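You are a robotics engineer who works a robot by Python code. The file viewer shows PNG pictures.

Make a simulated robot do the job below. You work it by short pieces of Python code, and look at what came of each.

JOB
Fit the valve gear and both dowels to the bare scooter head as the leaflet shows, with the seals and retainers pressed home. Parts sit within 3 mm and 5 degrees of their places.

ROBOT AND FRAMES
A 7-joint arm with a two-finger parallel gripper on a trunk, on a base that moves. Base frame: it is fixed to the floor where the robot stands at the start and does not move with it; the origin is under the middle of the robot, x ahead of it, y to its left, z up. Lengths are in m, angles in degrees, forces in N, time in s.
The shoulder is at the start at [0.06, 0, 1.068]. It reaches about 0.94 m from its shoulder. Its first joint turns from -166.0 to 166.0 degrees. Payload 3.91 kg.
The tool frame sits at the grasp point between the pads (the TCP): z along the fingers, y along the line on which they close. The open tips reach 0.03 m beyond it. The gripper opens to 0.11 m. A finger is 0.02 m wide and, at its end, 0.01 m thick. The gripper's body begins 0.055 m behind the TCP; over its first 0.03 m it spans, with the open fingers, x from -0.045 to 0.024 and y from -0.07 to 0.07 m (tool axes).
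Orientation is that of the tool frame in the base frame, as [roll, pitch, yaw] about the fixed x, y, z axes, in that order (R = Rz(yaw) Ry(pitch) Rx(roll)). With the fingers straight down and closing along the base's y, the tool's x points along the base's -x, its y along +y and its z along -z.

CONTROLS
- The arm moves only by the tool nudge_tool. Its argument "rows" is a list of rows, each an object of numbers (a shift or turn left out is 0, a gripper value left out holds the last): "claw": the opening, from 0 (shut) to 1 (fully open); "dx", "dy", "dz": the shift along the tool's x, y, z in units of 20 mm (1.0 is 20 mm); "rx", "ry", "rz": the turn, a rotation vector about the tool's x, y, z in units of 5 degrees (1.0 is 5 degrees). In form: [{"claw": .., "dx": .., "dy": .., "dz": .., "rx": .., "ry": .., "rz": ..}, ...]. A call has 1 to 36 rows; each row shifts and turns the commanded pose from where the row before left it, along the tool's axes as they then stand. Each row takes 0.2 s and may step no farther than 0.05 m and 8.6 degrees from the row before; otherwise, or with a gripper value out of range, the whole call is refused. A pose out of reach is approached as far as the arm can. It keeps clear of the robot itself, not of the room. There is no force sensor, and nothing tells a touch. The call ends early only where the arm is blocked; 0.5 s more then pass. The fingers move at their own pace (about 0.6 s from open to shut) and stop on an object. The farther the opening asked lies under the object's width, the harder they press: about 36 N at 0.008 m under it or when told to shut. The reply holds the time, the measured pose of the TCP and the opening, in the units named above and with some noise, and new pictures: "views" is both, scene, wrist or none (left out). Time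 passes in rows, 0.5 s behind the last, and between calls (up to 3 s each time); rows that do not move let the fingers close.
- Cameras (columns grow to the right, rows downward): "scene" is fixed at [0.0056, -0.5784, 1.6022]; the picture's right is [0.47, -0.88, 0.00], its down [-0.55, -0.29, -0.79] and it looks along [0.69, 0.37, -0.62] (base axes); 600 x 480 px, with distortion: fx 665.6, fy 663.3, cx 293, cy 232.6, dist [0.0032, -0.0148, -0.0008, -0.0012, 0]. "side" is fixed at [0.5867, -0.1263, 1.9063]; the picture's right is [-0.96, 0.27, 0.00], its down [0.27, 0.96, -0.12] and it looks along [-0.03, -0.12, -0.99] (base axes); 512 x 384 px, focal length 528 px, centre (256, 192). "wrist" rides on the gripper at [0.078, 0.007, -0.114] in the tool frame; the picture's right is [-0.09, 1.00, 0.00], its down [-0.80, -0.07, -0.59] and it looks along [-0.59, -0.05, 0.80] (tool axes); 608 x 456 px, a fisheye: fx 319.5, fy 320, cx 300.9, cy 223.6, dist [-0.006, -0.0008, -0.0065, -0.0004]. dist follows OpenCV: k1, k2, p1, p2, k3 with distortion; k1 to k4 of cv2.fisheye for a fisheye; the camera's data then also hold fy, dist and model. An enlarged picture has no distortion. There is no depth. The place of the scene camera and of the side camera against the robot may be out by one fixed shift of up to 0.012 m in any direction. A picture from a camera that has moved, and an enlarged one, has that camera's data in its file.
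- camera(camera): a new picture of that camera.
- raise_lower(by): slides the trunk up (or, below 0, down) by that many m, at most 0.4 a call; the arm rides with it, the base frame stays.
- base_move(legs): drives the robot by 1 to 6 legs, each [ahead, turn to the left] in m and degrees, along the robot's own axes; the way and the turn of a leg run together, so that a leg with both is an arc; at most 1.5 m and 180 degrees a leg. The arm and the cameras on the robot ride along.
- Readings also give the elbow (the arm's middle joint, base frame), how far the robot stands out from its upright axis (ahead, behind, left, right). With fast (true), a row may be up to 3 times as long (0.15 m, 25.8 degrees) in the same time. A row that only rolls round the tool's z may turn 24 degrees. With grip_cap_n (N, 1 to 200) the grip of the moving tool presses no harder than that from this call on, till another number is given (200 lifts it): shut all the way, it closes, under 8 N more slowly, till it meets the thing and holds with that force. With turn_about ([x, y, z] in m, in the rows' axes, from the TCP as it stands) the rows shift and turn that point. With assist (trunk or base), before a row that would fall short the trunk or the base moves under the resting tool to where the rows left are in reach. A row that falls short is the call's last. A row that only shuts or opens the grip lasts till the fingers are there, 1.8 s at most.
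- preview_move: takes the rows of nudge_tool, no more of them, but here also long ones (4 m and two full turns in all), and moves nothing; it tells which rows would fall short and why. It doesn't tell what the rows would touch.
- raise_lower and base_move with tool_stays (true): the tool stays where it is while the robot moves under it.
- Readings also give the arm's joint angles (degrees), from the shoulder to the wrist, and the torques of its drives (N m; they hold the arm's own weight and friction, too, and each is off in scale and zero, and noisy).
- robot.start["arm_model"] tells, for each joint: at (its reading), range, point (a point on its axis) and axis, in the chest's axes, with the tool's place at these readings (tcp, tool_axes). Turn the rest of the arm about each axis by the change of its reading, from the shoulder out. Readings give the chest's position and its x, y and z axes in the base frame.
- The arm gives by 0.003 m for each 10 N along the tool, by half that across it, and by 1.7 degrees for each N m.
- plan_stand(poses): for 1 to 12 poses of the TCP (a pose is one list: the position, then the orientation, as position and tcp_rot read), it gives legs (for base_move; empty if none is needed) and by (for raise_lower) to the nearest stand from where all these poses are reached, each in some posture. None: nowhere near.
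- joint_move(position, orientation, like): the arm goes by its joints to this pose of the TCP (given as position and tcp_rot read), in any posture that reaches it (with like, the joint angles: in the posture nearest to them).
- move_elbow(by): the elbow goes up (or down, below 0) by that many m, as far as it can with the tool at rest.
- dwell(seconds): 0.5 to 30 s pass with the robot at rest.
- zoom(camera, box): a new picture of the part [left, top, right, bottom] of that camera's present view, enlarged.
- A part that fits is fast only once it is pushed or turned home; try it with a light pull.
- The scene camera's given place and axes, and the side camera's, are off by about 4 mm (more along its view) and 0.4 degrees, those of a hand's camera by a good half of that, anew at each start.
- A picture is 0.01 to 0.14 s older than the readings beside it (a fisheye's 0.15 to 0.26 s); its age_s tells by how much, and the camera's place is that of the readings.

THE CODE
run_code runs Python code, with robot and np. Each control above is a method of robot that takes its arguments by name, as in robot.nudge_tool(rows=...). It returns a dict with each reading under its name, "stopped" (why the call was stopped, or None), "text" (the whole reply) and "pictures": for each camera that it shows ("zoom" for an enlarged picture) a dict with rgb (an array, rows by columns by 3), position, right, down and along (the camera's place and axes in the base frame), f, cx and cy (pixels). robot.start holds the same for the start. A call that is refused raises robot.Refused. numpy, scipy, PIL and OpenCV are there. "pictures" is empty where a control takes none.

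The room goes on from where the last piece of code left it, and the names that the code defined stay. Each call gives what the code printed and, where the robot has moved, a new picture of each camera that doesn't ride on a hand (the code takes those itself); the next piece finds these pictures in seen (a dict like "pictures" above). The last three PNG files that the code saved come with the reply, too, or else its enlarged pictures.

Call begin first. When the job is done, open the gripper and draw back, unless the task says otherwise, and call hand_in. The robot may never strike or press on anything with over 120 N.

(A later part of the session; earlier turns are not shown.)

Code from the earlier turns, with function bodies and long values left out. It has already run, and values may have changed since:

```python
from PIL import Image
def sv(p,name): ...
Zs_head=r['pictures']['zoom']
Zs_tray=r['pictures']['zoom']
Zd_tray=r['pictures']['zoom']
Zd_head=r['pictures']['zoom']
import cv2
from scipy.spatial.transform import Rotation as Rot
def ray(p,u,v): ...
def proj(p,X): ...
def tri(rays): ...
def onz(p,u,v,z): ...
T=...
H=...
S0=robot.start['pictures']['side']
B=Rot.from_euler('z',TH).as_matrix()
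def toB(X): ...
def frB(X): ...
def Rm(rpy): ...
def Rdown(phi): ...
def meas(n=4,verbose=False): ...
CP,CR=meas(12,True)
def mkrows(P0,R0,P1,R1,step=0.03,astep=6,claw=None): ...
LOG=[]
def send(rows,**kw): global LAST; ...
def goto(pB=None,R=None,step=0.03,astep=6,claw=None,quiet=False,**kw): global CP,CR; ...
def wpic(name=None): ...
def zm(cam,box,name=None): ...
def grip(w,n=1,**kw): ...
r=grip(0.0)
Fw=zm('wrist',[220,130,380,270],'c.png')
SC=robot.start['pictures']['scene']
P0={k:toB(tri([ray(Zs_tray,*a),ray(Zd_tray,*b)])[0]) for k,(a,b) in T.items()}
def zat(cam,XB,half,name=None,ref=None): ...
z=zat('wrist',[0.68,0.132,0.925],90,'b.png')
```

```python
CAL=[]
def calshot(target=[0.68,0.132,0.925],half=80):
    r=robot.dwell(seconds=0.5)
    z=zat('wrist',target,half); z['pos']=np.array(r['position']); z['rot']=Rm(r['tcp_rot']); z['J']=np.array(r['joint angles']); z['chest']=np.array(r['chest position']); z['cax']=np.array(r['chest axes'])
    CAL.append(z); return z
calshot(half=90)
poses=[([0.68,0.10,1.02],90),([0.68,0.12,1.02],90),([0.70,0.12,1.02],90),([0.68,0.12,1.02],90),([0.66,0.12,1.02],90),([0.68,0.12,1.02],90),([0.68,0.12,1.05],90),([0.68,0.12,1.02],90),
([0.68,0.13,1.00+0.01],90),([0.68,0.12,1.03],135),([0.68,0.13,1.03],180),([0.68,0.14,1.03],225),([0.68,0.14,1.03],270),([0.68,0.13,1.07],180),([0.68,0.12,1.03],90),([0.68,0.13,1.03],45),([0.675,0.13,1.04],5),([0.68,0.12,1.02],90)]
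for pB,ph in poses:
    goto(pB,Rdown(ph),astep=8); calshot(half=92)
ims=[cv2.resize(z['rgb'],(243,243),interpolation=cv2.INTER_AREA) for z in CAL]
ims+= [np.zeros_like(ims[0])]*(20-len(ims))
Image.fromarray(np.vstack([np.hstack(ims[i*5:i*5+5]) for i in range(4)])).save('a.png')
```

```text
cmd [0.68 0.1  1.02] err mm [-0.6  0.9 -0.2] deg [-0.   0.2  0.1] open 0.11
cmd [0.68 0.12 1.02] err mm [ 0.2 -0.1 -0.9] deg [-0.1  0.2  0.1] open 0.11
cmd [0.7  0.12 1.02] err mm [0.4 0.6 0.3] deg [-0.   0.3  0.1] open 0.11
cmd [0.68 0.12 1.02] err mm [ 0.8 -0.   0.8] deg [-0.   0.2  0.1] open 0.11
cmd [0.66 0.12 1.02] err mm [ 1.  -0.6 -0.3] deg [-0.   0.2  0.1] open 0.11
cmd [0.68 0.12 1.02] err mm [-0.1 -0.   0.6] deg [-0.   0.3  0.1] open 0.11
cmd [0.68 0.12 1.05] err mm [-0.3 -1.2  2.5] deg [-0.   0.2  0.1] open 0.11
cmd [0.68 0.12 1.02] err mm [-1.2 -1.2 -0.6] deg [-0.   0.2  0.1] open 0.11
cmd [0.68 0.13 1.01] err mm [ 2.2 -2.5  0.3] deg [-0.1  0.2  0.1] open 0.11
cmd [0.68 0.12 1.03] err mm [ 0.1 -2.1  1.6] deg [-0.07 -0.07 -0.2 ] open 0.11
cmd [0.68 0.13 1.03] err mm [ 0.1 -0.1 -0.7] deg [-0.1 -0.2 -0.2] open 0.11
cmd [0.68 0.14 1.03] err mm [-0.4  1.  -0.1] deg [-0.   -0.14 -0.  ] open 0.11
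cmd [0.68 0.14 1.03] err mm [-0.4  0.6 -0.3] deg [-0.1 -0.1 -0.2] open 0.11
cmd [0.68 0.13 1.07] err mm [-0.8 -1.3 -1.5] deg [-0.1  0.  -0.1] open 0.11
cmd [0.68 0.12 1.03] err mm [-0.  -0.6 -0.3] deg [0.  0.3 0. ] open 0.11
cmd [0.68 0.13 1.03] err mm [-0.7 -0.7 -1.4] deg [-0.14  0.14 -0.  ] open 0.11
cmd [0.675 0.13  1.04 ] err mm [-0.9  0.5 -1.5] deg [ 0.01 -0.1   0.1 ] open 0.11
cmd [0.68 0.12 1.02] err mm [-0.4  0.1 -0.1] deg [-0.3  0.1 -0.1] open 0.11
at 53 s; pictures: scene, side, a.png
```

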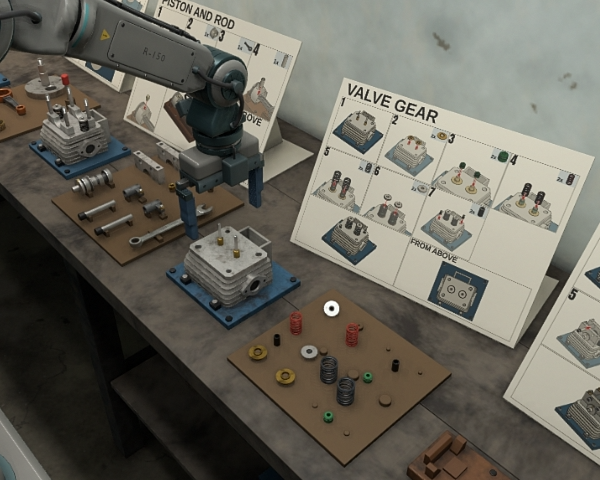

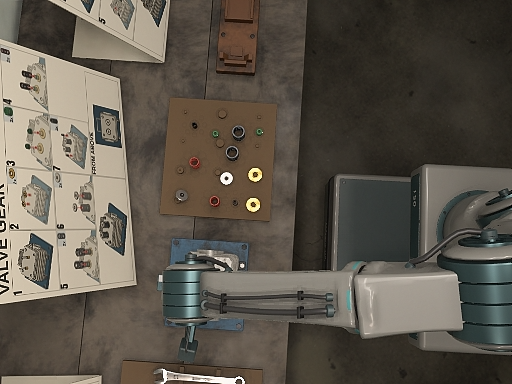

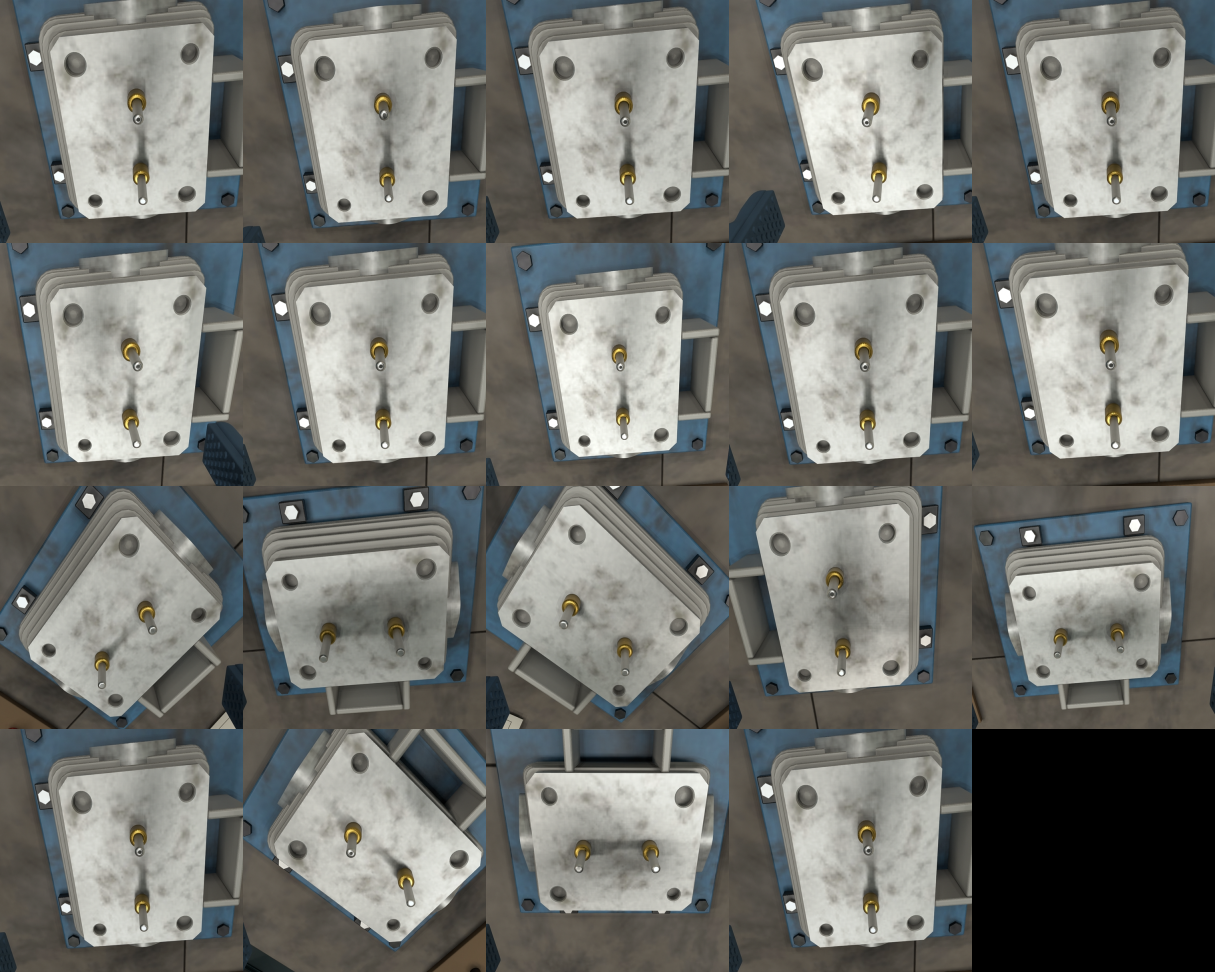

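```python
from scipy.optimize import least_squares
from scipy.ndimage import map_coordinates, gaussian_filter
# nominal camera in tool
Es=[];Ts=[]
for z in CAL:
    Rc=np.stack([z['right'],z['down'],z['along']],1); Es.append(z['rot'].T@Rc); Ts.append(z['rot'].T@(z['position']-z['pos']))
ER0=Rot.from_matrix(np.array(Es)).mean().as_matrix(); ET0=np.mean(Ts,0); print(ER0,ET0,np.std(Ts,0))
ER,ET=ER0.copy(),ET0.copy()
class Cam:
    # pinhole in the bench frame
    def __init__(s,o,R,f,cx,cy,rgb=None): s.o=o;s.R=R;s.f=f;s.c=np.array([cx,cy]);s.rgb=rgb
    def pr(s,X):
        c=(np.atleast_2d(X)-s.o)@s.R; return s.f*c[:,:2]/c[:,2:3]+s.c
    def ray(s,uv):
        uv=np.atleast_2d(uv); d=np.c_[(uv-s.c)/s.f,np.ones(len(uv))]@s.R.T; return d/np.linalg.norm(d,axis=1,keepdims=True)
    def onz(s,uv,z):
        d=s.ray(uv); return s.o+d*((z-s.o[2])/d[:,2])[:,None]
def wcam(z,pB=None,RB=None,er=None,et=None):
    if pB is None: pB=toB(z['CP'])
    if RB is None: RB=B.T@z.get('rot',z['CR'])
    er=ER if er is None else er; et=ET if et is None else et
    return Cam(pB+RB@et,RB@er,z['f'],z['cx']-0.5,z['cy']-0.5,z['rgb'])
def circ(c,r,n=72,N=None,a0=0,a1=360):
    a=np.radians(np.linspace(a0,a1,n,endpoint=(a1-a0<360)))
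    e1,e2=np.array([1.,0,0]),np.array([0,1.,0])
    if N is not None:
        N=np.array(N)/np.linalg.norm(N); e1=e1-N*(e1@N); e1/=np.linalg.norm(e1); e2=np.cross(N,e1)
    return np.array(c)+r*(np.cos(a)[:,None]*e1+np.sin(a)[:,None]*e2)
def gray(rgb): return rgb.astype(float).mean(2)
def edges(G,uv,nrm,w,pol):
    s=np.arange(-w,w+0.01,0.25); P=uv[:,None,:]+s[None,:,None]*nrm[:,None,:]
    I=map_coordinates(G,[P[...,1],P[...,0]],order=1,mode='nearest'); g=np.gradient(I,axis=1)*4
    g=g*pol if pol else np.abs(g)
    g=gaussian_filter(g,(0,2)); k=g[:,1:-1].argmax(1)+1; i=np.arange(len(uv))
    a,b,c=g[i,k-1],g[i,k],g[i,k+1]; off=np.clip(0.5*(a-c)/np.minimum(a-2*b+c,-1e-9),-1,1)
    pts=uv+(s[k]+off*0.25)[:,None]*nrm
    ok=(pts[:,0]>2)&(pts[:,1]>2)&(pts[:,0]<G.shape[1]-3)&(pts[:,1]<G.shape[0]-3)
    return pts,b*ok
def cnorm(uv):
    t=np.roll(uv,-1,0)-np.roll(uv,1,0); n=np.c_[t[:,1],-t[:,0]]; n/=np.linalg.norm(n,axis=1,keepdims=True)
    if np.mean(np.sum(n*(uv-uv.mean(0)),1))<0:n=-n
    return n
def findcirc(cam,c,r,pol=1,search=25,G=None,w=3,fitr=True):
    G=gaussian_filter(gray(cam.rgb) if G is None else G,0.7)
    c=np.array(c,float); uv=cam.pr(circ(c,r)); n=cnorm(uv)
    if search:
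        Gs=gaussian_filter(G,1.0); gy,gx=np.gradient(Gs); s=np.arange(-search,search+1); du,dv=np.meshgrid(s,s)
        U=uv[:,0,None,None]+du;V=uv[:,1,None,None]+dv
        sc=map_coordinates(gx,[V,U],order=1)*n[:,0,None,None]+map_coordinates(gy,[V,U],order=1)*n[:,1,None,None]
        sc=np.clip(sc*pol if pol else np.abs(sc),-5,8).sum(0); k=np.unravel_index(sc.argmax(),sc.shape)
        c=cam.onz(cam.pr(c)[0]+[du[k],dv[k]],c[2])[0]
    for it in range(3):
        uv=cam.pr(circ(c,r)); pts,st=edges(G,uv,cnorm(uv),w,pol); ok=st>max(1.0,0.15*np.median(st)); Q=cam.onz(pts[ok],c[2])[:,:2]
        f=lambda x:(np.linalg.norm(Q-x[:2]/1000,axis=1)-(x[2]/1000 if fitr else r))*1000
        s_=least_squares(f,[c[0]*1000,c[1]*1000,r*1000],loss='cauchy',f_scale=0.08)
        c[:2]=s_.x[:2]/1000
        if fitr:r=s_.x[2]/1000
    good=np.abs(s_.fun)<0.2
    return c,r,pts[ok][good],good.sum()/len(pts)
HO=['hNL','hFL','hFR','hNR']; HR={'hNL':0.0056,'hFL':0.0047,'hFR':0.0056,'hNR':0.0047}
OBS=[]
for i,z in enumerate(CAL):
    cam=wcam(z); s=''
    for j,k in enumerate(HO):
        c,r,pts,q=findcirc(cam,P0[k],HR[k],search=35)
        s+=' | %.1f %.1f r%.2f q%.2f'%(*(c*1000)[:2],r*1000,q)
        if q>0.7: OBS.append((i,j,pts))
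    print(i,s)
```

```text
[[-0.0878 -0.8008 -0.5925]
 [ 0.9961 -0.0705 -0.0523]
 [ 0.0002 -0.5948  0.8039]] [ 0.0776  0.0067 -0.1135] [0.0011 0.0009 0.0007]
0  | 657.2 169.3 r6.08 q1.00 | 718.4 169.3 r4.58 q0.72 | 718.6 87.5 r5.56 q0.65 | 657.1 87.3 r4.96 q1.00
1  | 658.2 169.4 r6.05 q1.00 | 719.2 169.4 r4.58 q0.64 | 719.5 87.8 r5.58 q0.61 | 658.1 87.7 r4.95 q1.00
2  | 657.9 169.2 r6.08 q1.00 | 719.2 169.3 r4.60 q0.67 | 719.4 87.4 r5.56 q0.60 | 657.8 87.2 r4.96 q1.00
3  | 656.8 168.2 r6.05 q1.00 | 718.2 168.5 r4.53 q0.72 | 718.0 86.7 r5.54 q0.54 | 656.7 86.6 r4.94 q1.00
4  | 656.9 169.4 r6.06 q1.00 | 718.5 169.3 r5.00 q1.00 | 718.3 87.8 r5.55 q0.67 | 656.8 87.7 r4.95 q0.99
5  | 658.3 170.6 r5.68 q0.54 | 719.3 170.1 r4.55 q0.69 | 719.4 88.5 r5.52 q0.58 | 658.0 88.4 r4.95 q1.00
6  | 658.3 170.9 r6.03 q1.00 | 719.2 171.0 r4.56 q0.67 | 719.3 89.7 r5.53 q0.60 | 658.2 89.6 r4.91 q1.00
7  | 658.8 171.6 r5.99 q1.00 | 719.6 171.4 r4.93 q1.00 | 719.5 90.3 r5.96 q0.92 | 658.7 90.7 r4.88 q1.00
8  | 658.1 170.6 r6.05 q1.00 | 719.1 170.8 r4.58 q0.64 | 719.3 89.1 r5.54 q0.64 | 658.0 89.0 r4.94 q1.00
9  | 657.5 171.2 r5.67 q0.57 | 718.6 170.9 r4.56 q0.68 | 718.7 89.2 r5.49 q0.68 | 657.3 89.1 r4.94 q1.00
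10  | 658.3 171.7 r6.02 q0.93 | 719.7 171.6 r4.95 q0.99 | 719.0 90.5 r5.47 q0.75 | 658.1 90.4 r4.93 q1.00
11  | 657.3 170.5 r5.68 q0.62 | 719.5 170.2 r4.96 q0.81 | 718.7 88.3 r5.54 q0.69 | 657.3 88.3 r4.99 q1.00
12  | 656.4 169.2 r6.07 q1.00 | 717.9 169.1 r4.86 q0.75 | 717.6 87.0 r6.04 q0.96 | 656.0 87.2 r4.98 q1.00
13  | 656.2 168.3 r6.05 q1.00 | 717.7 168.3 r4.94 q1.00 | 717.5 86.2 r6.06 q1.00 | 656.5 86.3 r4.61 q0.62
14  | 657.3 170.8 r6.05 q0.96 | 718.3 170.6 r4.47 q0.75 | 718.2 89.0 r5.57 q0.67 | 656.9 88.9 r4.97 q1.00
15  | 657.8 170.0 r6.07 q1.00 | 719.0 170.1 r4.58 q0.68 | 719.3 88.3 r5.59 q0.58 | 657.7 88.1 r4.96 q1.00
16  | 658.8 168.4 r5.60 q0.64 | 720.4 168.3 r4.63 q0.67 | 719.7 85.7 r6.05 q0.96 | 658.7 86.6 r4.44 q0.64
17  | 658.2 167.6 r5.52 q0.58 | 719.3 167.7 r4.99 q1.00 | 719.2 85.5 r6.08 q1.00 | 657.7 85.7 r4.99 q1.00
18  | 658.2 168.9 r6.09 q1.00 | 719.5 168.7 r4.61 q0.58 | 719.8 86.9 r5.57 q0.68 | 658.0 86.8 r4.97 q1.00
at 53 s; pictures: none, as the robot has not moved
```

```python
HR={'hNL':0.006,'hFL':0.00495,'hFR':0.006,'hNR':0.00495}
OBS=[]
for i,z in enumerate(CAL):
    cam=wcam(z); s=''
    for j,k in enumerate(HO):
        c,r,pts,q=findcirc(cam,P0[k]+[0.008,-0.002,0],HR[k],search=20,w=2)
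        s+=' | r%.2f q%.2f'%(r*1000,q)
        if q>0.7 and abs(r-HR[k])<0.0002: OBS.append((i,j,pts))
    print(i,s)
nP=len(CAL)
def unpack(x):
    er=ER0@Rot.from_rotvec(np.radians(x[:3])).as_matrix(); et=ET0+x[3:6]/1000
    zt=x[6]/1000; hs=x[7:19].reshape(4,3)/1000; dp=x[19:].reshape(nP,6)
    return er,et,zt,hs,dp
def res(x,sp=0.5,sr=0.06):
    er,et,zt,hs,dp=unpack(x); out=[]
    cams=[wcam(z,toB(z['CP'])+dp[i,:3]/1000,Rot.from_rotvec(np.radians(dp[i,3:])).as_matrix()@B.T@z['rot'],er,et) for i,z in enumerate(CAL)]
    for i,j,pts in OBS:
        Q=cams[i].onz(pts[::3],zt)[:,:2]; out.append((np.linalg.norm(Q-hs[j,:2],axis=1)-hs[j,2])*1000/0.08)
    out+= [dp[:,:3].ravel()/sp,dp[:,3:].ravel()/sr,x[:3]/0.3,x[3:6]/2.5]
    return np.concatenate(out)
x0=np.r_[np.zeros(6),915,np.concatenate([[P0[k][0]*1000+8,P0[k][1]*1000-2,HR[k]*1000] for k in HO]),np.zeros(nP*6)]
s=least_squares(res,x0,loss='soft_l1'); er,et,zt,hs,dp=unpack(s.x)
print('cam',s.x[:6],'zt',zt,hs*1000, 'rms',np.sqrt(np.mean(s.fun[:-nP*6-6]**2))*0.08)
cov=np.linalg.inv(s.jac.T@s.jac); print(np.sqrt(np.diag(cov))[:10])
for i,z in enumerate(CAL): print(i,toB(z['CP']),np.round(dp[i],2),'read',np.round(toB(z['pos']-z['CP'])*1000,1))
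```

```text
0  | r6.08 q1.00 | r5.01 q1.00 | r6.06 q0.97 | r4.96 q1.00
1  | r6.05 q1.00 | r4.99 q1.00 | r6.04 q0.96 | r4.95 q1.00
2  | r6.08 q1.00 | r5.01 q1.00 | r6.06 q0.99 | r4.96 q1.00
3  | r6.05 q1.00 | r4.98 q1.00 | r6.03 q0.99 | r4.94 q1.00
4  | r6.06 q1.00 | r5.00 q1.00 | r6.05 q0.94 | r4.95 q1.00
5  | r6.06 q1.00 | r5.00 q1.00 | r6.05 q1.00 | r4.95 q1.00
6  | r6.03 q1.00 | r4.97 q1.00 | r6.02 q0.97 | r4.91 q1.00
7  | r5.99 q1.00 | r4.93 q1.00 | r5.97 q0.96 | r4.88 q1.00
8  | r6.05 q1.00 | r4.99 q1.00 | r6.04 q0.96 | r4.94 q1.00
9  | r6.06 q1.00 | r4.99 q1.00 | r6.04 q0.97 | r4.94 q1.00
10  | r6.04 q1.00 | r4.96 q1.00 | r5.99 q0.93 | r4.93 q1.00
11  | r6.09 q1.00 | r4.97 q0.92 | r6.05 q0.94 | r4.99 q1.00
12  | r6.07 q1.00 | r4.91 q0.83 | r6.04 q1.00 | r4.98 q1.00
13  | r6.05 q1.00 | r4.94 q1.00 | r6.06 q1.00 | r4.98 q1.00
14  | r6.05 q1.00 | r4.45 q0.85 | r6.01 q0.88 | r4.97 q1.00
15  | r6.07 q1.00 | r5.00 q1.00 | r6.05 q0.96 | r4.96 q1.00
16  | r6.08 q1.00 | r5.01 q1.00 | r6.08 q1.00 | r4.96 q1.00
17  | r6.03 q1.00 | r4.99 q1.00 | r6.08 q1.00 | r4.99 q1.00
18  | r6.09 q1.00 | r5.02 q1.00 | r6.08 q0.97 | r4.97 q1.00
cam [ 0.0517 -0.1608  0.0367 -4.984  -0.8678 -0.1329] zt 0.9289348311739152 [[658.5666 166.811    5.6919]
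 [716.3299 166.5449   4.6795]
 [715.9737  89.5626   5.6704]
 [658.2213  89.8245   4.6625]] rms 0.0295705906753082
[0.0276 0.1826 0.2447 1.1668 0.4162 2.5041 4.3925 0.4485 0.6766 0.0991]
0 [0.68 0.12 1.02] [ 0.76  0.49 -0.14 -0.   -0.02 -0.01] read [ 2.1 -0.2 -1. ]
1 [0.68 0.1  1.02] [-0.11  1.64  0.56  0.02  0.01 -0.01] read [-0.1  0.5 -0.4]
2 [0.68 0.12 1.02] [ 0.09  0.53 -0.27 -0.   -0.   -0.01] read [ 0.2  1.2 -0.9]
3 [0.7  0.12 1.02] [ 0.11  1.54  0.71  0.01  0.   -0.02] read [1.7 0.8 0.3]
4 [0.68 0.12 1.02] [ 1.07  0.36  0.26 -0.   -0.01 -0.  ] read [ 1.1 -0.   0.6]
5 [0.66 0.12 1.02] [ 1.09 -0.22  0.3  -0.01 -0.01  0.  ] read [ 0.6 -0.7  0.1]
6 [0.68 0.12 1.02] [-0.1  -0.81  1.38 -0.02 -0.   -0.02] read [ 0.2 -0.2  0.9]
7 [0.68 0.12 1.05] [-0.27 -1.34  1.14 -0.02  0.02 -0.01] read [ 0.2 -1.8  1.4]
8 [0.68 0.12 1.02] [ 0.04 -0.66  0.59 -0.02 -0.01 -0.01] read [ 0.7 -0.1 -0.2]
9 [0.68 0.13 1.01] [ 0.62 -1.41  1.02 -0.01  0.   -0.02] read [ 2.4 -2.5  0.1]
10 [0.68 0.12 1.03] [-0.6  -0.96  0.85 -0.06  0.02  0.01] read [-0.2 -1.9  1.7]
11 [0.68 0.13 1.03] [-0.37 -0.01 -0.81 -0.02  0.03  0.1 ] read [ 0.1 -0.1 -0.8]
12 [0.68 0.14 1.03] [ 0.05  0.12 -0.35 -0.01  0.01  0.08] read [-0.3  0.5 -0.6]
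13 [0.68 0.14 1.03] [-0.03  0.11 -0.21  0.    0.05 -0.01] read [-0.8  0.5 -0.6]
14 [0.68 0.13 1.07] [-0.18 -0.41 -2.62 -0.01 -0.01  0.02] read [-0.4 -1.  -1.7]
15 [0.68 0.12 1.03] [ 0.19 -0.28 -0.65  0.02 -0.02 -0.02] read [-0.1 -0.7 -0.3]
16 [0.68 0.13 1.03] [-0.67  0.14 -1.03  0.    0.01  0.01] read [-1.3 -0.7 -1.8]
17 [0.675 0.13  1.04 ] [-0.32  0.34 -1.43 -0.    0.01 -0.06] read [-1.   0.9 -1.7]
18 [0.68 0.12 1.02] [-0.2   0.63 -0.54  0.08  0.    0.02] read [-0.6 -0.1 -0.2]
at 53 s; pictures: none, as the robot has not moved
```

```python
def res(x,sp=0.5,sr=0.05):
    er,et,zt,hs,dp=unpack(x); out=[]
    cams=[wcam(z,toB(0.4*z['CP']+0.6*z['pos'])+dp[i,:3]/1000,Rot.from_rotvec(np.radians(dp[i,3:])).as_matrix()@B.T@z['rot'],er,et) for i,z in enumerate(CAL)]
    for i,j,pts in OBS:
        Q=cams[i].onz(pts[::3],zt)[:,:2]; out.append((np.linalg.norm(Q-hs[j,:2],axis=1)/hs[j,2]-1)*5.5/0.08)
    out+= [dp[:,:3].ravel()/sp,dp[:,3:].ravel()/sr,x[:3]/0.3,x[3:6]/2.5]
    return np.concatenate(out)
s=least_squares(res,x0,loss='soft_l1',f_scale=2); er,et,zt,hs,dp=unpack(s.x)
print('cam',s.x[:6],'zt',zt,hs*1000, 'rms',np.sqrt(np.mean(s.fun[:-nP*6-6]**2))*0.08)
cov=np.linalg.inv(s.jac.T@s.jac); print(np.sqrt(np.diag(cov))[:10])
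for i,z in enumerate(CAL): print(i,toB(z['CP']),np.round(dp[i],2),'true-cmd',np.round(dp[i,:3]+0.6*toB(z['pos']-z['CP'])*1000,1),'read',np.round(toB(z['pos']-z['CP'])*1000,1),np.round(toB(z['chest'])*1000,1),z['cax'][2])
```

```text
cam [ 0.0536 -0.1514  0.019  -2.3932 -0.7835 -0.0745] zt 0.9210710737537391 [[657.7806 168.1448   5.8984]
 [717.6413 167.891    4.8483]
 [717.2987  88.1135   5.8751]
 [657.4484  88.363    4.8314]] rms 0.03202998507183375
[0.0238 0.1694 0.2275 0.5543 0.3803 2.4983 3.023  0.299  0.361  0.046 ]
0 [0.68 0.12 1.02] [-0.29  0.33  0.08 -0.01 -0.   -0.01] true-cmd [ 0.9  0.2 -0.5] read [ 2.1 -0.2 -1. ] [ 121.3    0.6 1068.1] [0.0001 0.0001 1.    ]
1 [0.68 0.1  1.02] [ 0.1   0.38  0.45  0.01  0.01 -0.01] true-cmd [0.  0.7 0.2] read [-0.1  0.5 -0.4] [ 122.7   -0.5 1067.7] [0.0001 0.     1.    ]
2 [0.68 0.12 1.02] [ 0.13 -0.49 -0.12 -0.01 -0.   -0.01] true-cmd [ 0.2  0.2 -0.7] read [ 0.2  1.2 -0.9] [ 122.1    1.2 1067.7] [0.0001 0.0001 1.    ]
3 [0.7  0.12 1.02] [-0.05  0.82  0.19  0.01  0.   -0.02] true-cmd [1.  1.3 0.4] read [1.7 0.8 0.3] [ 122.5    1.3 1067.6] [0.0002 0.0001 1.    ]
4 [0.68 0.12 1.02] [ 0.56  0.08 -0.46 -0.   -0.   -0.  ] true-cmd [ 1.2  0.1 -0.1] read [ 1.1 -0.   0.6] [ 122.5    1.3 1067.6] [0.0001 0.0001 1.    ]
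5 [0.66 0.12 1.02] [ 0.18 -0.12 -0.11 -0.    0.    0.  ] true-cmd [ 0.5 -0.5 -0. ] read [ 0.6 -0.7  0.1] [ 122.4    1.3 1067.6] [0.     0.0001 1.    ]
6 [0.68 0.12 1.02] [-0.11 -1.02  0.53 -0.02 -0.   -0.02] true-cmd [ 0.  -1.2  1.1] read [ 0.2 -0.2  0.9] [ 122.5    1.3 1067.6] [0.0001 0.0001 1.    ]
7 [0.68 0.12 1.05] [-0.25 -0.61  1.07 -0.02  0.01 -0.02] true-cmd [-0.1 -1.7  1.9] read [ 0.2 -1.8  1.4] [ 122.4    1.2 1067.6] [0.     0.0001 1.    ]
8 [0.68 0.12 1.02] [-0.25 -0.96  0.36 -0.02 -0.   -0.01] true-cmd [ 0.2 -1.   0.2] read [ 0.7 -0.1 -0.2] [ 122.5    1.3 1067.6] [0.0002 0.0001 1.    ]
9 [0.68 0.13 1.01] [-0.66  0.07  0.27 -0.    0.01 -0.02] true-cmd [ 0.8 -1.4  0.3] read [ 2.4 -2.5  0.1] [ 122.5    1.4 1067.6] [0.0001 0.0001 1.    ]
10 [0.68 0.12 1.03] [-0.43 -0.16 -0.14 -0.04  0.02  0.01] true-cmd [-0.6 -1.3  0.9] read [-0.2 -1.9  1.7] [ 122.5    1.3 1067.6] [0.0001 0.0001 1.    ]
11 [0.68 0.13 1.03] [-0.49  0.17 -0.38 -0.01  0.03  0.09] true-cmd [-0.4  0.1 -0.9] read [ 0.1 -0.1 -0.8] [ 122.5    1.3 1067.2] [0.0001 0.0001 1.    ]
12 [0.68 0.14 1.03] [ 0.13  0.21 -0.03 -0.01  0.01  0.08] true-cmd [-0.1  0.5 -0.4] read [-0.3  0.5 -0.6] [ 122.5    1.3 1067.2] [0.0001 0.     1.    ]
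13 [0.68 0.14 1.03] [ 0.31  0.16  0.12  0.    0.03 -0.01] true-cmd [-0.2  0.4 -0.2] read [-0.8  0.5 -0.6] [ 121.     1.  1066.8] [0.0001 0.     1.    ]
14 [0.68 0.13 1.07] [ 0.01  0.27 -0.25  0.   -0.02  0.01] true-cmd [-0.2 -0.3 -1.3] read [-0.4 -1.  -1.7] [ 121.1    1.1 1066.8] [0.0002 0.0001 1.    ]
15 [0.68 0.12 1.03] [ 0.42 -0.2  -0.5   0.01 -0.02 -0.02] true-cmd [ 0.3 -0.6 -0.7] read [-0.1 -0.7 -0.3] [ 121.1    1.1 1067.3] [0.0001 0.0001 1.    ]
16 [0.68 0.13 1.03] [0.19 0.53 0.   0.   0.   0.01] true-cmd [-0.6  0.1 -1.1] read [-1.3 -0.7 -1.8] [ 121.     1.1 1067.3] [0.0001 0.0001 1.    ]
17 [0.675 0.13  1.04 ] [ 0.11 -0.29 -0.11 -0.02  0.01 -0.06] true-cmd [-0.5  0.3 -1.1] read [-1.   0.9 -1.7] [ 122.3    0.7 1067.1] [0.0001 0.0002 1.    ]
18 [0.68 0.12 1.02] [ 0.3   0.45 -0.82  0.06 -0.    0.02] true-cmd [-0.1  0.4 -0.9] read [-0.6 -0.1 -0.2] [ 122.3    0.6 1067.1] [0.0001 0.0001 1.    ]
at 53 s; pictures: none, as the robot has not moved
```

```python
def res2(x):
    er,et,zt,hs,dp=unpack(x)
    d=[np.linalg.norm(hs[0,:2]-hs[1,:2])-0.06,np.linalg.norm(hs[2,:2]-hs[3,:2])-0.06,np.linalg.norm(hs[1,:2]-hs[2,:2])-0.08,np.linalg.norm(hs[0,:2]-hs[3,:2])-0.08]
    return np.r_[res(x),np.array(d)*1000/0.01]
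s=least_squares(res2,s.x,loss='soft_l1',f_scale=2); er,et,zt,hs,dp=unpack(s.x)
print('cam',s.x[:6],'zt',zt,hs*1000)
ER,ET=er,et; ZT=zt; HS=hs.copy()
HC=np.r_[HS[:,:2].mean(0),ZT]; print(HC)
def locate(z,use=(0,1,2,3),verbose=False,guess=None):
    # true TCP place (bench frame) from the head's holes
    p0=toB(z['CP']) if guess is None else guess
    cam=wcam(z,p0); obs=[]
    for j in use:
        c0=np.r_[HS[j,:2],ZT]; u=cam.pr(c0)[0]
        if not(10<u[0]<cam.rgb.shape[1]-10 and 10<u[1]<cam.rgb.shape[0]-10): continue
        c,r,pts,q=findcirc(cam,c0,HS[j,2]+0.0001,search=int(0.003*cam.f/0.19),w=2)
        if q>0.6 and abs(r-HS[j,2])<0.00025: obs.append((j,pts))
        elif verbose: print('hole',j,'rejected',q,r)
    if len(obs)==0: return None,0
    def f(x):
        cam=wcam(z,p0+x/1000); return np.concatenate([(np.linalg.norm(cam.onz(pts,ZT)[:,:2]-HS[j,:2],axis=1)-HS[j,2])*1000/0.1 for j,pts in obs]+[x/1.0])
    s=least_squares(f,np.zeros(3),loss='soft_l1')
    return p0+s.x/1000,len(obs)
def hshot(target=None,half=92,name=None):
    r=robot.dwell(seconds=0.5)
    z=zat('wrist',HC if target is None else target,half,name); z['pos']=np.array(r['position']); z['rot']=Rm(r['tcp_rot']); z['open']=r['opening']; z['T']=np.array(r['joint torques']); return z
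def rep(tag=''):
    z=hshot(); p,n=locate(z); print(tag,'cmd',np.round(toB(CP)*1000,2),'true-cmd',np.round((p-toB(CP))*1000,2),'read-cmd',np.round(toB(z['pos']-CP)*1000,1),np.round(np.degrees(Rot.from_matrix(B.T@z['rot']@CR.T@B).as_rotvec()),2),n)
for i in range(3): rep('rest')
for d in [[0,0,0]]*2+[[.5,0,0]]*3+[[-.5,0,0]]*3+[[0,.5,0]]*3+[[0,-.5,0]]*3+[[0,0,-3]]*4+[[0,0,3]]*2:
    goto(toB(CP)+np.array(d)/1000,quiet=True); rep(str(d))
```

```text
cam [ 0.0396 -0.1512  0.026  -2.168  -0.7713 -0.0724] zt 0.9205174148659775 [[657.733  168.2455   5.9135]
 [717.7409 167.9856   4.8606]
 [717.3927  87.9923   5.891 ]
 [657.3883  88.2502   4.8443]]
[0.6876 0.1281 0.9205]
rest cmd [ 680.  120. 1020.] true-cmd [-0.09  0.44 -1.19] read-cmd [-0.6 -0.1 -0.2] [-0.3  0.1 -0.1] 4
rest cmd [ 680.  120. 1020.] true-cmd [-0.1   0.43 -1.2 ] read-cmd [-0.6 -0.1 -0.2] [-0.3  0.1 -0.1] 4
rest cmd [ 680.  120. 1020.] true-cmd [-0.11  0.44 -1.21] read-cmd [-0.6 -0.1 -0.2] [-0.3  0.1 -0.1] 4
[0, 0, 0] cmd [ 680.  120. 1020.] true-cmd [-0.09  0.45 -1.19] read-cmd [-0.6 -0.1 -0.2] [-0.3  0.1 -0.1] 4
[0, 0, 0] cmd [ 680.  120. 1020.] true-cmd [-0.11  0.48 -1.08] read-cmd [-0.6 -0.1 -0.2] [-0.3  0.1 -0.1] 4
[0.5, 0, 0] cmd [ 680.5  120.  1020. ] true-cmd [ 0.19 -0.11 -1.25] read-cmd [-0.4  0.1 -1.2] [-0.3  0.1 -0.1] 4
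[0.5, 0, 0] cmd [ 681.  120. 1020.] true-cmd [-0.31 -0.11 -1.23] read-cmd [-0.9  0.  -1.2] [-0.3  0.1 -0.1] 4
[0.5, 0, 0] cmd [ 681.5  120.  1020. ] true-cmd [ 0.74  0.14 -1.26] read-cmd [ 0.5 -0.7 -0.6] [-0.3  0.1 -0.1] 4
[-0.5, 0, 0] cmd [ 681.  120. 1020.] true-cmd [ 0.44 -0.56 -0.34] read-cmd [ 1.4 -1.2  0. ] [-0.3  0.1 -0.1] 4
[-0.5, 0, 0] cmd [ 680.5  120.  1020. ] true-cmd [-0.45 -0.47 -0.63] read-cmd [-0.8 -1.6 -0.7] [-0.3  0.1 -0.1] 4
[-0.5, 0, 0] cmd [ 680.  120. 1020.] true-cmd [-1.24 -0.39 -0.55] read-cmd [-0.6  0.4  0.1] [-0.3  0.1 -0.1] 4
[0, 0.5, 0] cmd [ 680.   120.5 1020. ] true-cmd [-1.18 -0.87 -0.53] read-cmd [-0.6 -0.1  0.1] [-0.3  0.1 -0.1] 4
[0, 0.5, 0] cmd [ 680.  121. 1020.] true-cmd [-0.46 -0.44 -0.84] read-cmd [-0.3 -1.1 -0.2] [-0.3  0.1 -0.1] 4
[0, 0.5, 0] cmd [ 680.   121.5 1020. ] true-cmd [0.47 0.19 0.06] read-cmd [1.  0.6 0.4] [-0.3  0.1 -0.1] 4
[0, -0.5, 0] cmd [ 680.  121. 1020.] true-cmd [ 0.43  0.65 -0.01] read-cmd [1.  1.1 0.4] [-0.3  0.1 -0.1] 4
[0, -0.5, 0] cmd [ 680.   120.5 1020. ] true-cmd [0.43 1.14 0.  ] read-cmd [1.  1.6 0.4] [-0.3  0.1 -0.1] 4
[0, -0.5, 0] cmd [ 680.  120. 1020.] true-cmd [ 0.52  0.29 -0.15] read-cmd [ 0.3  0.1 -0.8] [-0.3  0.1 -0.1] 4
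[0, 0, -3] cmd [ 680.  120. 1017.] true-cmd [ 0.18 -0.59 -0.8 ] read-cmd [ 0.1  0.  -0.6] [-0.2  0.1 -0.1] 4
[0, 0, -3] cmd [ 680.  120. 1014.] true-cmd [ 0.24 -0.44  0.04] read-cmd [ 0.7 -0.4  0.4] [-0.2  0.1 -0.1] 4
[0, 0, -3] cmd [ 680.  120. 1011.] true-cmd [ 0.29 -0.29 -0.94] read-cmd [-0.6 -0.7 -0.2] [-0.2  0.1 -0.1] 4
[0, 0, -3] cmd [ 680.  120. 1008.] true-cmd [ 0.34 -0.02 -0.39] read-cmd [ 1.6  0.5 -0.5] [-0.2  0.1 -0.1] 4
[0, 0, 3] cmd [ 680.  120. 1011.] true-cmd [-0.36  0.76 -0.37] read-cmd [0.3 1.1 0.6] [-0.2  0.1 -0.1] 4
[0, 0, 3] cmd [ 680.  120. 1014.] true-cmd [-1.06  0.02  0.06] read-cmd [-0.7 -0.5  0.8] [-0.2  0.1 -0.1] 4
at 73 s; pictures: scene, side, 203_zoom.png, 207_zoom.png, 211_zoom.png
```

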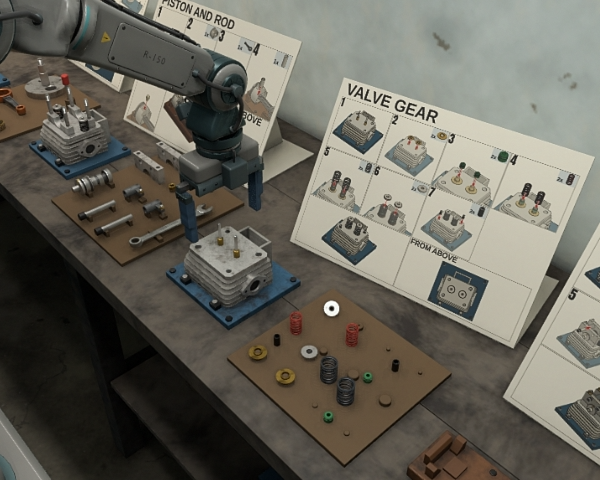

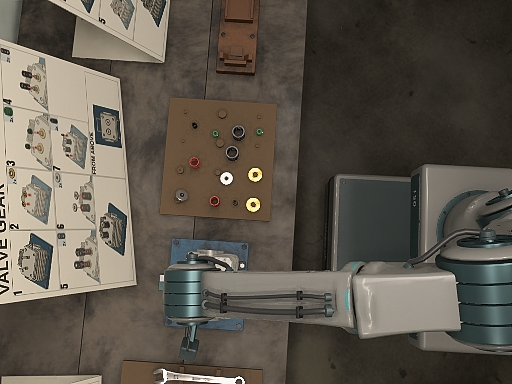

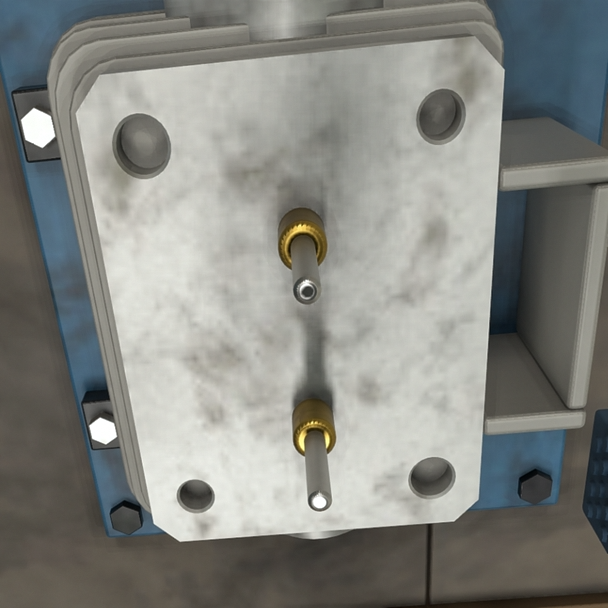

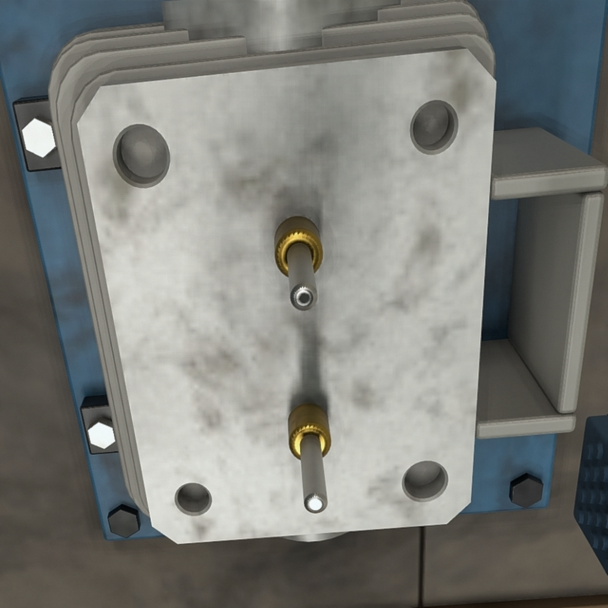

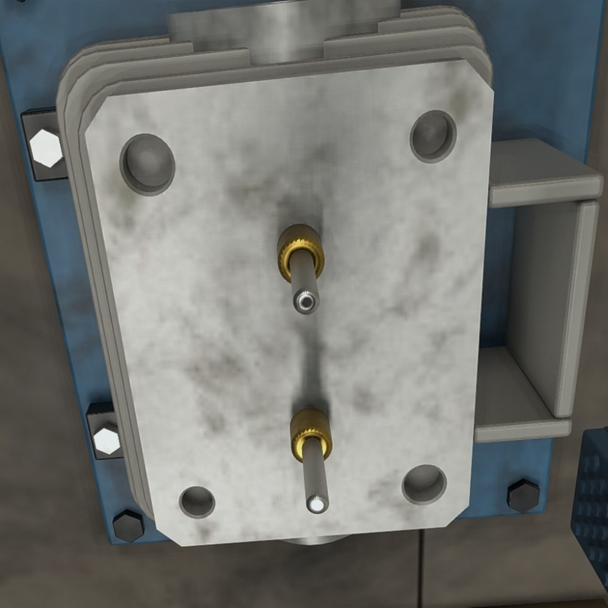

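```python
goto([0.688,0.135,1.02],quiet=True)
FZ=[]
for w in [0.10,0.06,0.02]:
    grip(w); r=robot.dwell(seconds=0.5); ref=wpic()
    for sgn in (-1,1):
        X=toB(CP+CR@np.array([0.005,sgn*(w/2+0.003),0.025]))
        z=zat('wrist',X,36,ref=ref); z['open']=r['opening']; z['sgn']=sgn; FZ.append(z)
    print(r['opening'])
def tcam(z): return Cam(ET,ER,z['f'],z['cx']-0.5,z['cy']-0.5,z['rgb'])
def draw(img,uv,col=(255,0,0),closed=True,th=1):
    cv2.polylines(img,[np.round(np.array(uv)*16).astype(np.int32)],closed,col,th,cv2.LINE_AA,4)
def bright(rgb,g=0.6): return (255*(rgb/255.)**g).astype(np.uint8)
ims=[]
for z in FZ:
    im=bright(z['rgb']).copy(); c=tcam(z); y=z['sgn']*z['open']/2
    draw(im,c.pr([[0.01,y,0.0],[0.01,y,0.03],[-0.01,y,0.03],[-0.01,y,0.0]]),closed=False)
    draw(im,c.pr([[0.01,y,0.03],[0.01,y+z['sgn']*0.01,0.03],[0.01,y+z['sgn']*0.01,0.0]]),closed=False)
    ims.append(im)
for i,n in enumerate('abc'): Image.fromarray(np.hstack(ims[2*i:2*i+2])).save(n+'.png')
```

```text
0.1001
0.0599
0.0201
at 77 s; pictures: scene, side, a.png, b.png, c.png
```

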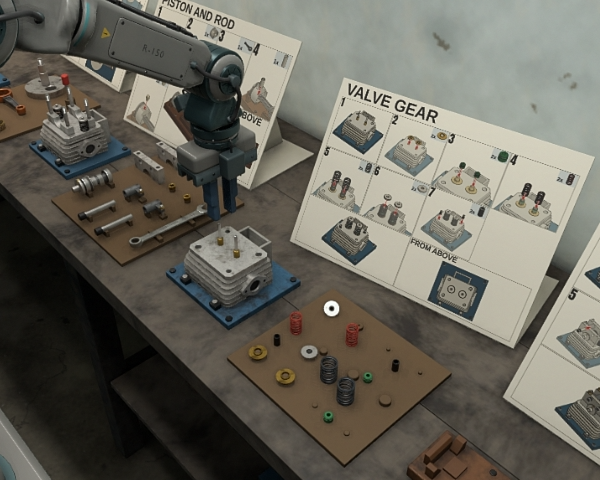

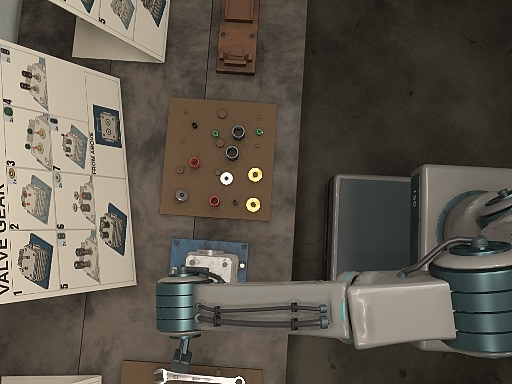

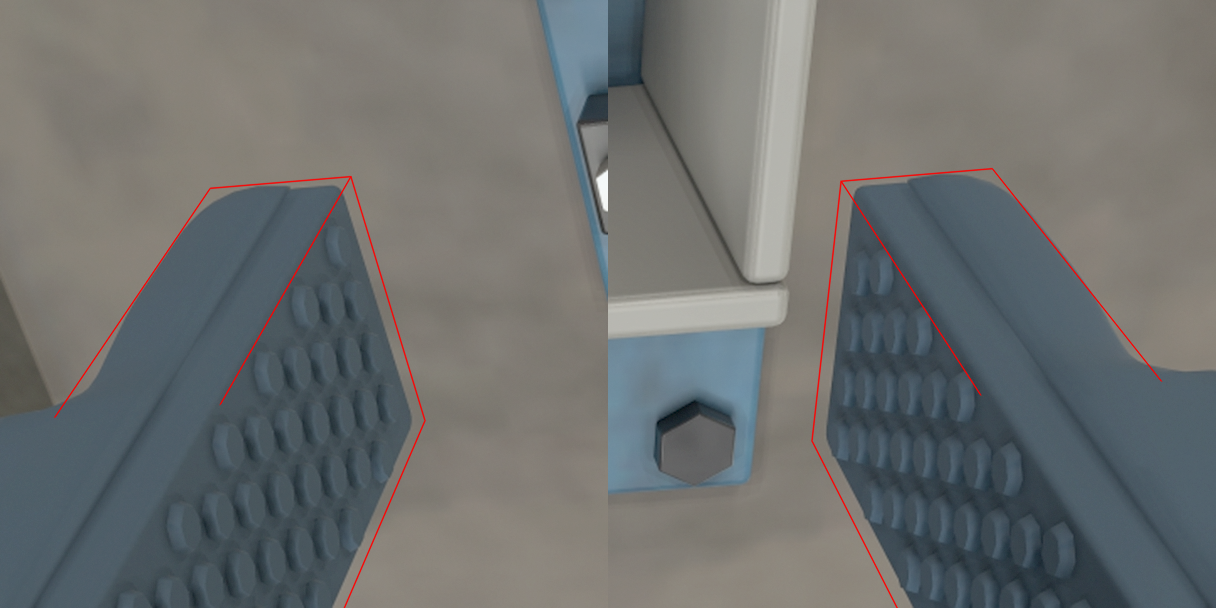

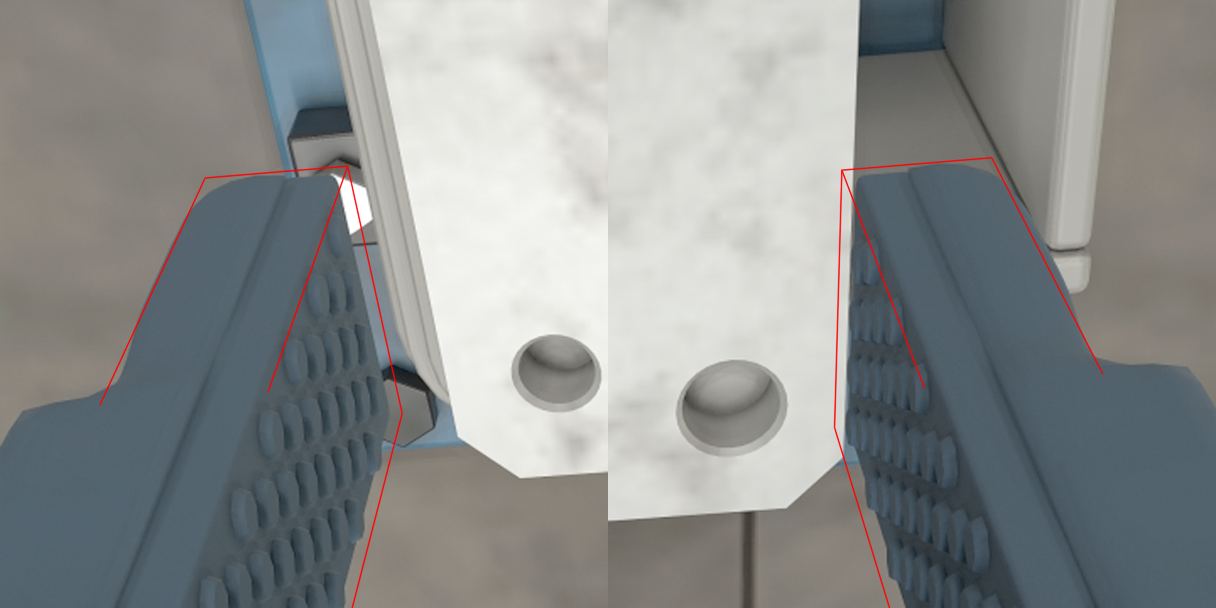

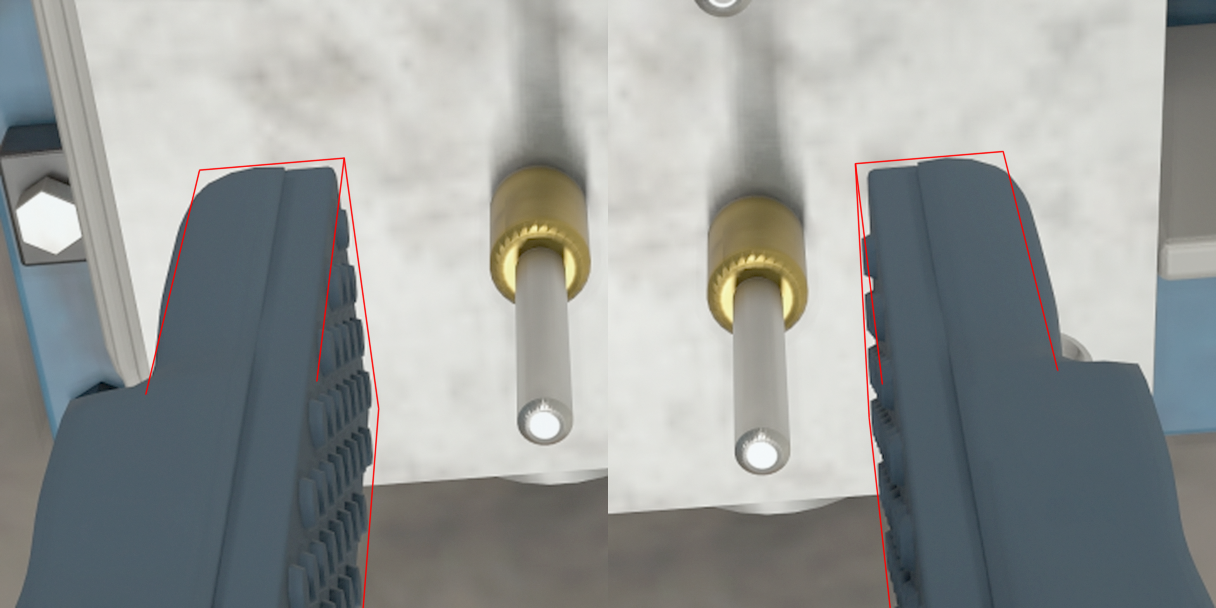

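```python
for z in CAL:
    z['p'],n=locate(z)
et_=np.array([HS[0,0]-HS[3,0]+HS[1,0]-HS[2,0],HS[0,1]-HS[3,1]+HS[1,1]-HS[2,1]]); et_/=np.linalg.norm(et_); print(et_)
STEM={'L':HC[:2]+0.021*et_,'R':HC[:2]-0.021*et_}; print(STEM)
def crop(cam,XB,half_mm,out=400,g=1.0):
    # resampled crop around a 3D point -> new Cam
    u=cam.pr(XB)[0]; d=(np.array(XB)-cam.o)@cam.R[:,2]; h=half_mm/1000*cam.f/d; s=out/(2*h)
    M=np.array([[s,0,out/2-s*u[0]],[0,s,out/2-s*u[1]]]); im=cv2.warpAffine(cam.rgb,M,(out,out),flags=cv2.INTER_CUBIC)
    if g!=1: im=bright(im,g)
    return Cam(cam.o,cam.R,cam.f*s,cam.c[0]*s+M[0,2],cam.c[1]*s+M[1,2],np.ascontiguousarray(im))
def ov(cam,items):
    for it in items:
        c,r=it[0],it[1]; draw(cam.rgb,cam.pr(circ(c,r,N=it[3] if len(it)>3 else None)),it[2] if len(it)>2 else (255,0,0))
    return cam.rgb
def sheet(ims,name,cols=3):
    ims=list(ims); 
    while len(ims)%cols: ims.append(np.zeros_like(ims[0]))
    Image.fromarray(np.vstack([np.hstack(ims[i:i+cols]) for i in range(0,len(ims),cols)])).save(name)
ims=[]
for i,k in [(9,'R'),(11,'R'),(13,'L'),(17,'L'),(9,'L'),(17,'R')]:
    c=crop(wcam(CAL[i],CAL[i]['p']),np.r_[STEM[k],ZT+0.022],20)
    ims.append(ov(c,[(np.r_[STEM[k],ZT],0.005),(np.r_[STEM[k],ZT+0.012],0.005),(np.r_[STEM[k],ZT+0.042],0.0025)]))
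sheet(ims,'a.png')
```

```text
[0.0043 1.    ]
{'L': array([0.6877, 0.1491]), 'R': array([0.6875, 0.1071])}
at 77 s; pictures: a.png
```

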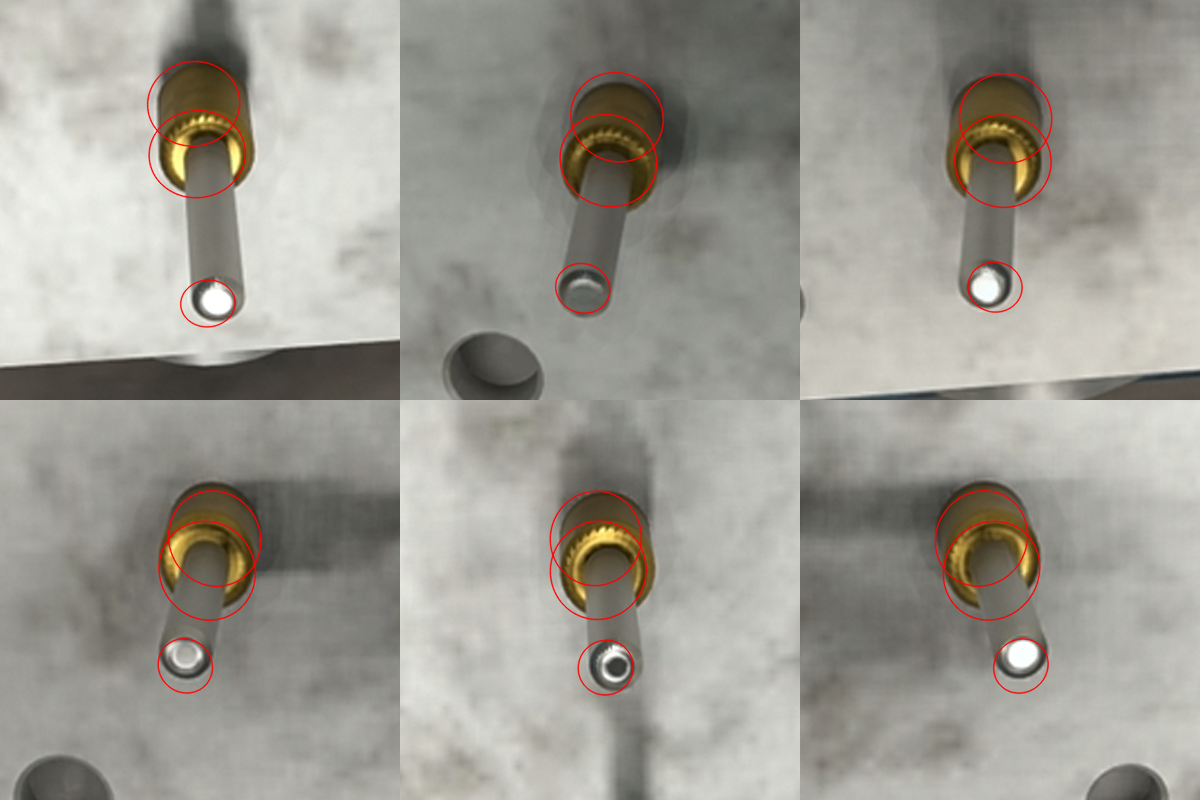

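```python
def sil(cam,c,r,z0,z1,n=12):
    # silhouette points of a vertical cylinder: (uv, outward normal, side)
    v=np.array(c[:2])-cam.o[:2]; d=np.linalg.norm(v); v/=d; w=np.array([-v[1],v[0]]); out=[]
    for sg in (-1,1):
        q=np.array(c[:2])+r*(sg*w*np.sqrt(1-(r/d)**2)-v*r/d)
        uv=cam.pr(np.c_[np.tile(q,(n,1)),np.linspace(z0,z1,n)]); t=uv[-1]-uv[0]; nr=np.array([t[1],-t[0]]);nr/=np.linalg.norm(nr)
        if nr@(cam.pr(np.r_[q+sg*w*0.001,z0])[0]-uv[0])<0: nr=-nr
        out.append((uv,np.tile(nr,(n,1)),sg))
    return out
def sildist(cam,pts,c):
    d=cam.ray(pts)[:,:2]; d/=np.linalg.norm(d,axis=1,keepdims=True); v=np.array(c[:2])-cam.o[:2]
    return np.abs(d[:,0]*v[1]-d[:,1]*v[0])
def yel(rgb): rgb=rgb.astype(float); return 255*(rgb[...,0]-rgb[...,2])/(rgb[...,0]+rgb[...,2]+10)
for k in 'LR':
    c=STEM[k]+[0.001,0]; r=0.005
    for it in range(2):
        ob=[]
        for z in CAL:
            cam=wcam(z,z['p']); G=gaussian_filter(yel(cam.rgb),0.7)
            for uv,nr,sg in sil(cam,c,r,ZT+0.002,ZT+0.009):
                pts,st=edges(G,uv,nr,4,-1); ob.append((cam,pts[st>3]))
        f=lambda x:np.concatenate([(sildist(cam,p,x[:2]/1000)*1000-x[2]) for cam,p in ob if len(p)])
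        s=least_squares(f,np.r_[c,r]*1000,loss='cauchy',f_scale=0.1); c=s.x[:2]/1000;r=s.x[2]/1000
    print(k,s.x,np.std(s.fun)); STEM[k]=c
ims=[]
for i,k in [(9,'R'),(11,'R'),(13,'L'),(17,'L'),(9,'L'),(17,'R')]:
    c=crop(wcam(CAL[i],CAL[i]['p']),np.r_[STEM[k],ZT+0.022],15)
    ims.append(ov(c,[(np.r_[STEM[k],ZT],0.005),(np.r_[STEM[k],ZT+0.011],0.005),(np.r_[STEM[k],ZT+0.041],0.0025),(np.r_[STEM[k],ZT+0.042],0.0015,(0,0,255))]))
sheet(ims,'a.png')
```

```text
L [688.6699 149.1148   4.6943] 0.28465617205574495
R [688.5251 107.0871   4.6248] 0.37181865313485274
at 77 s; pictures: a.png
```

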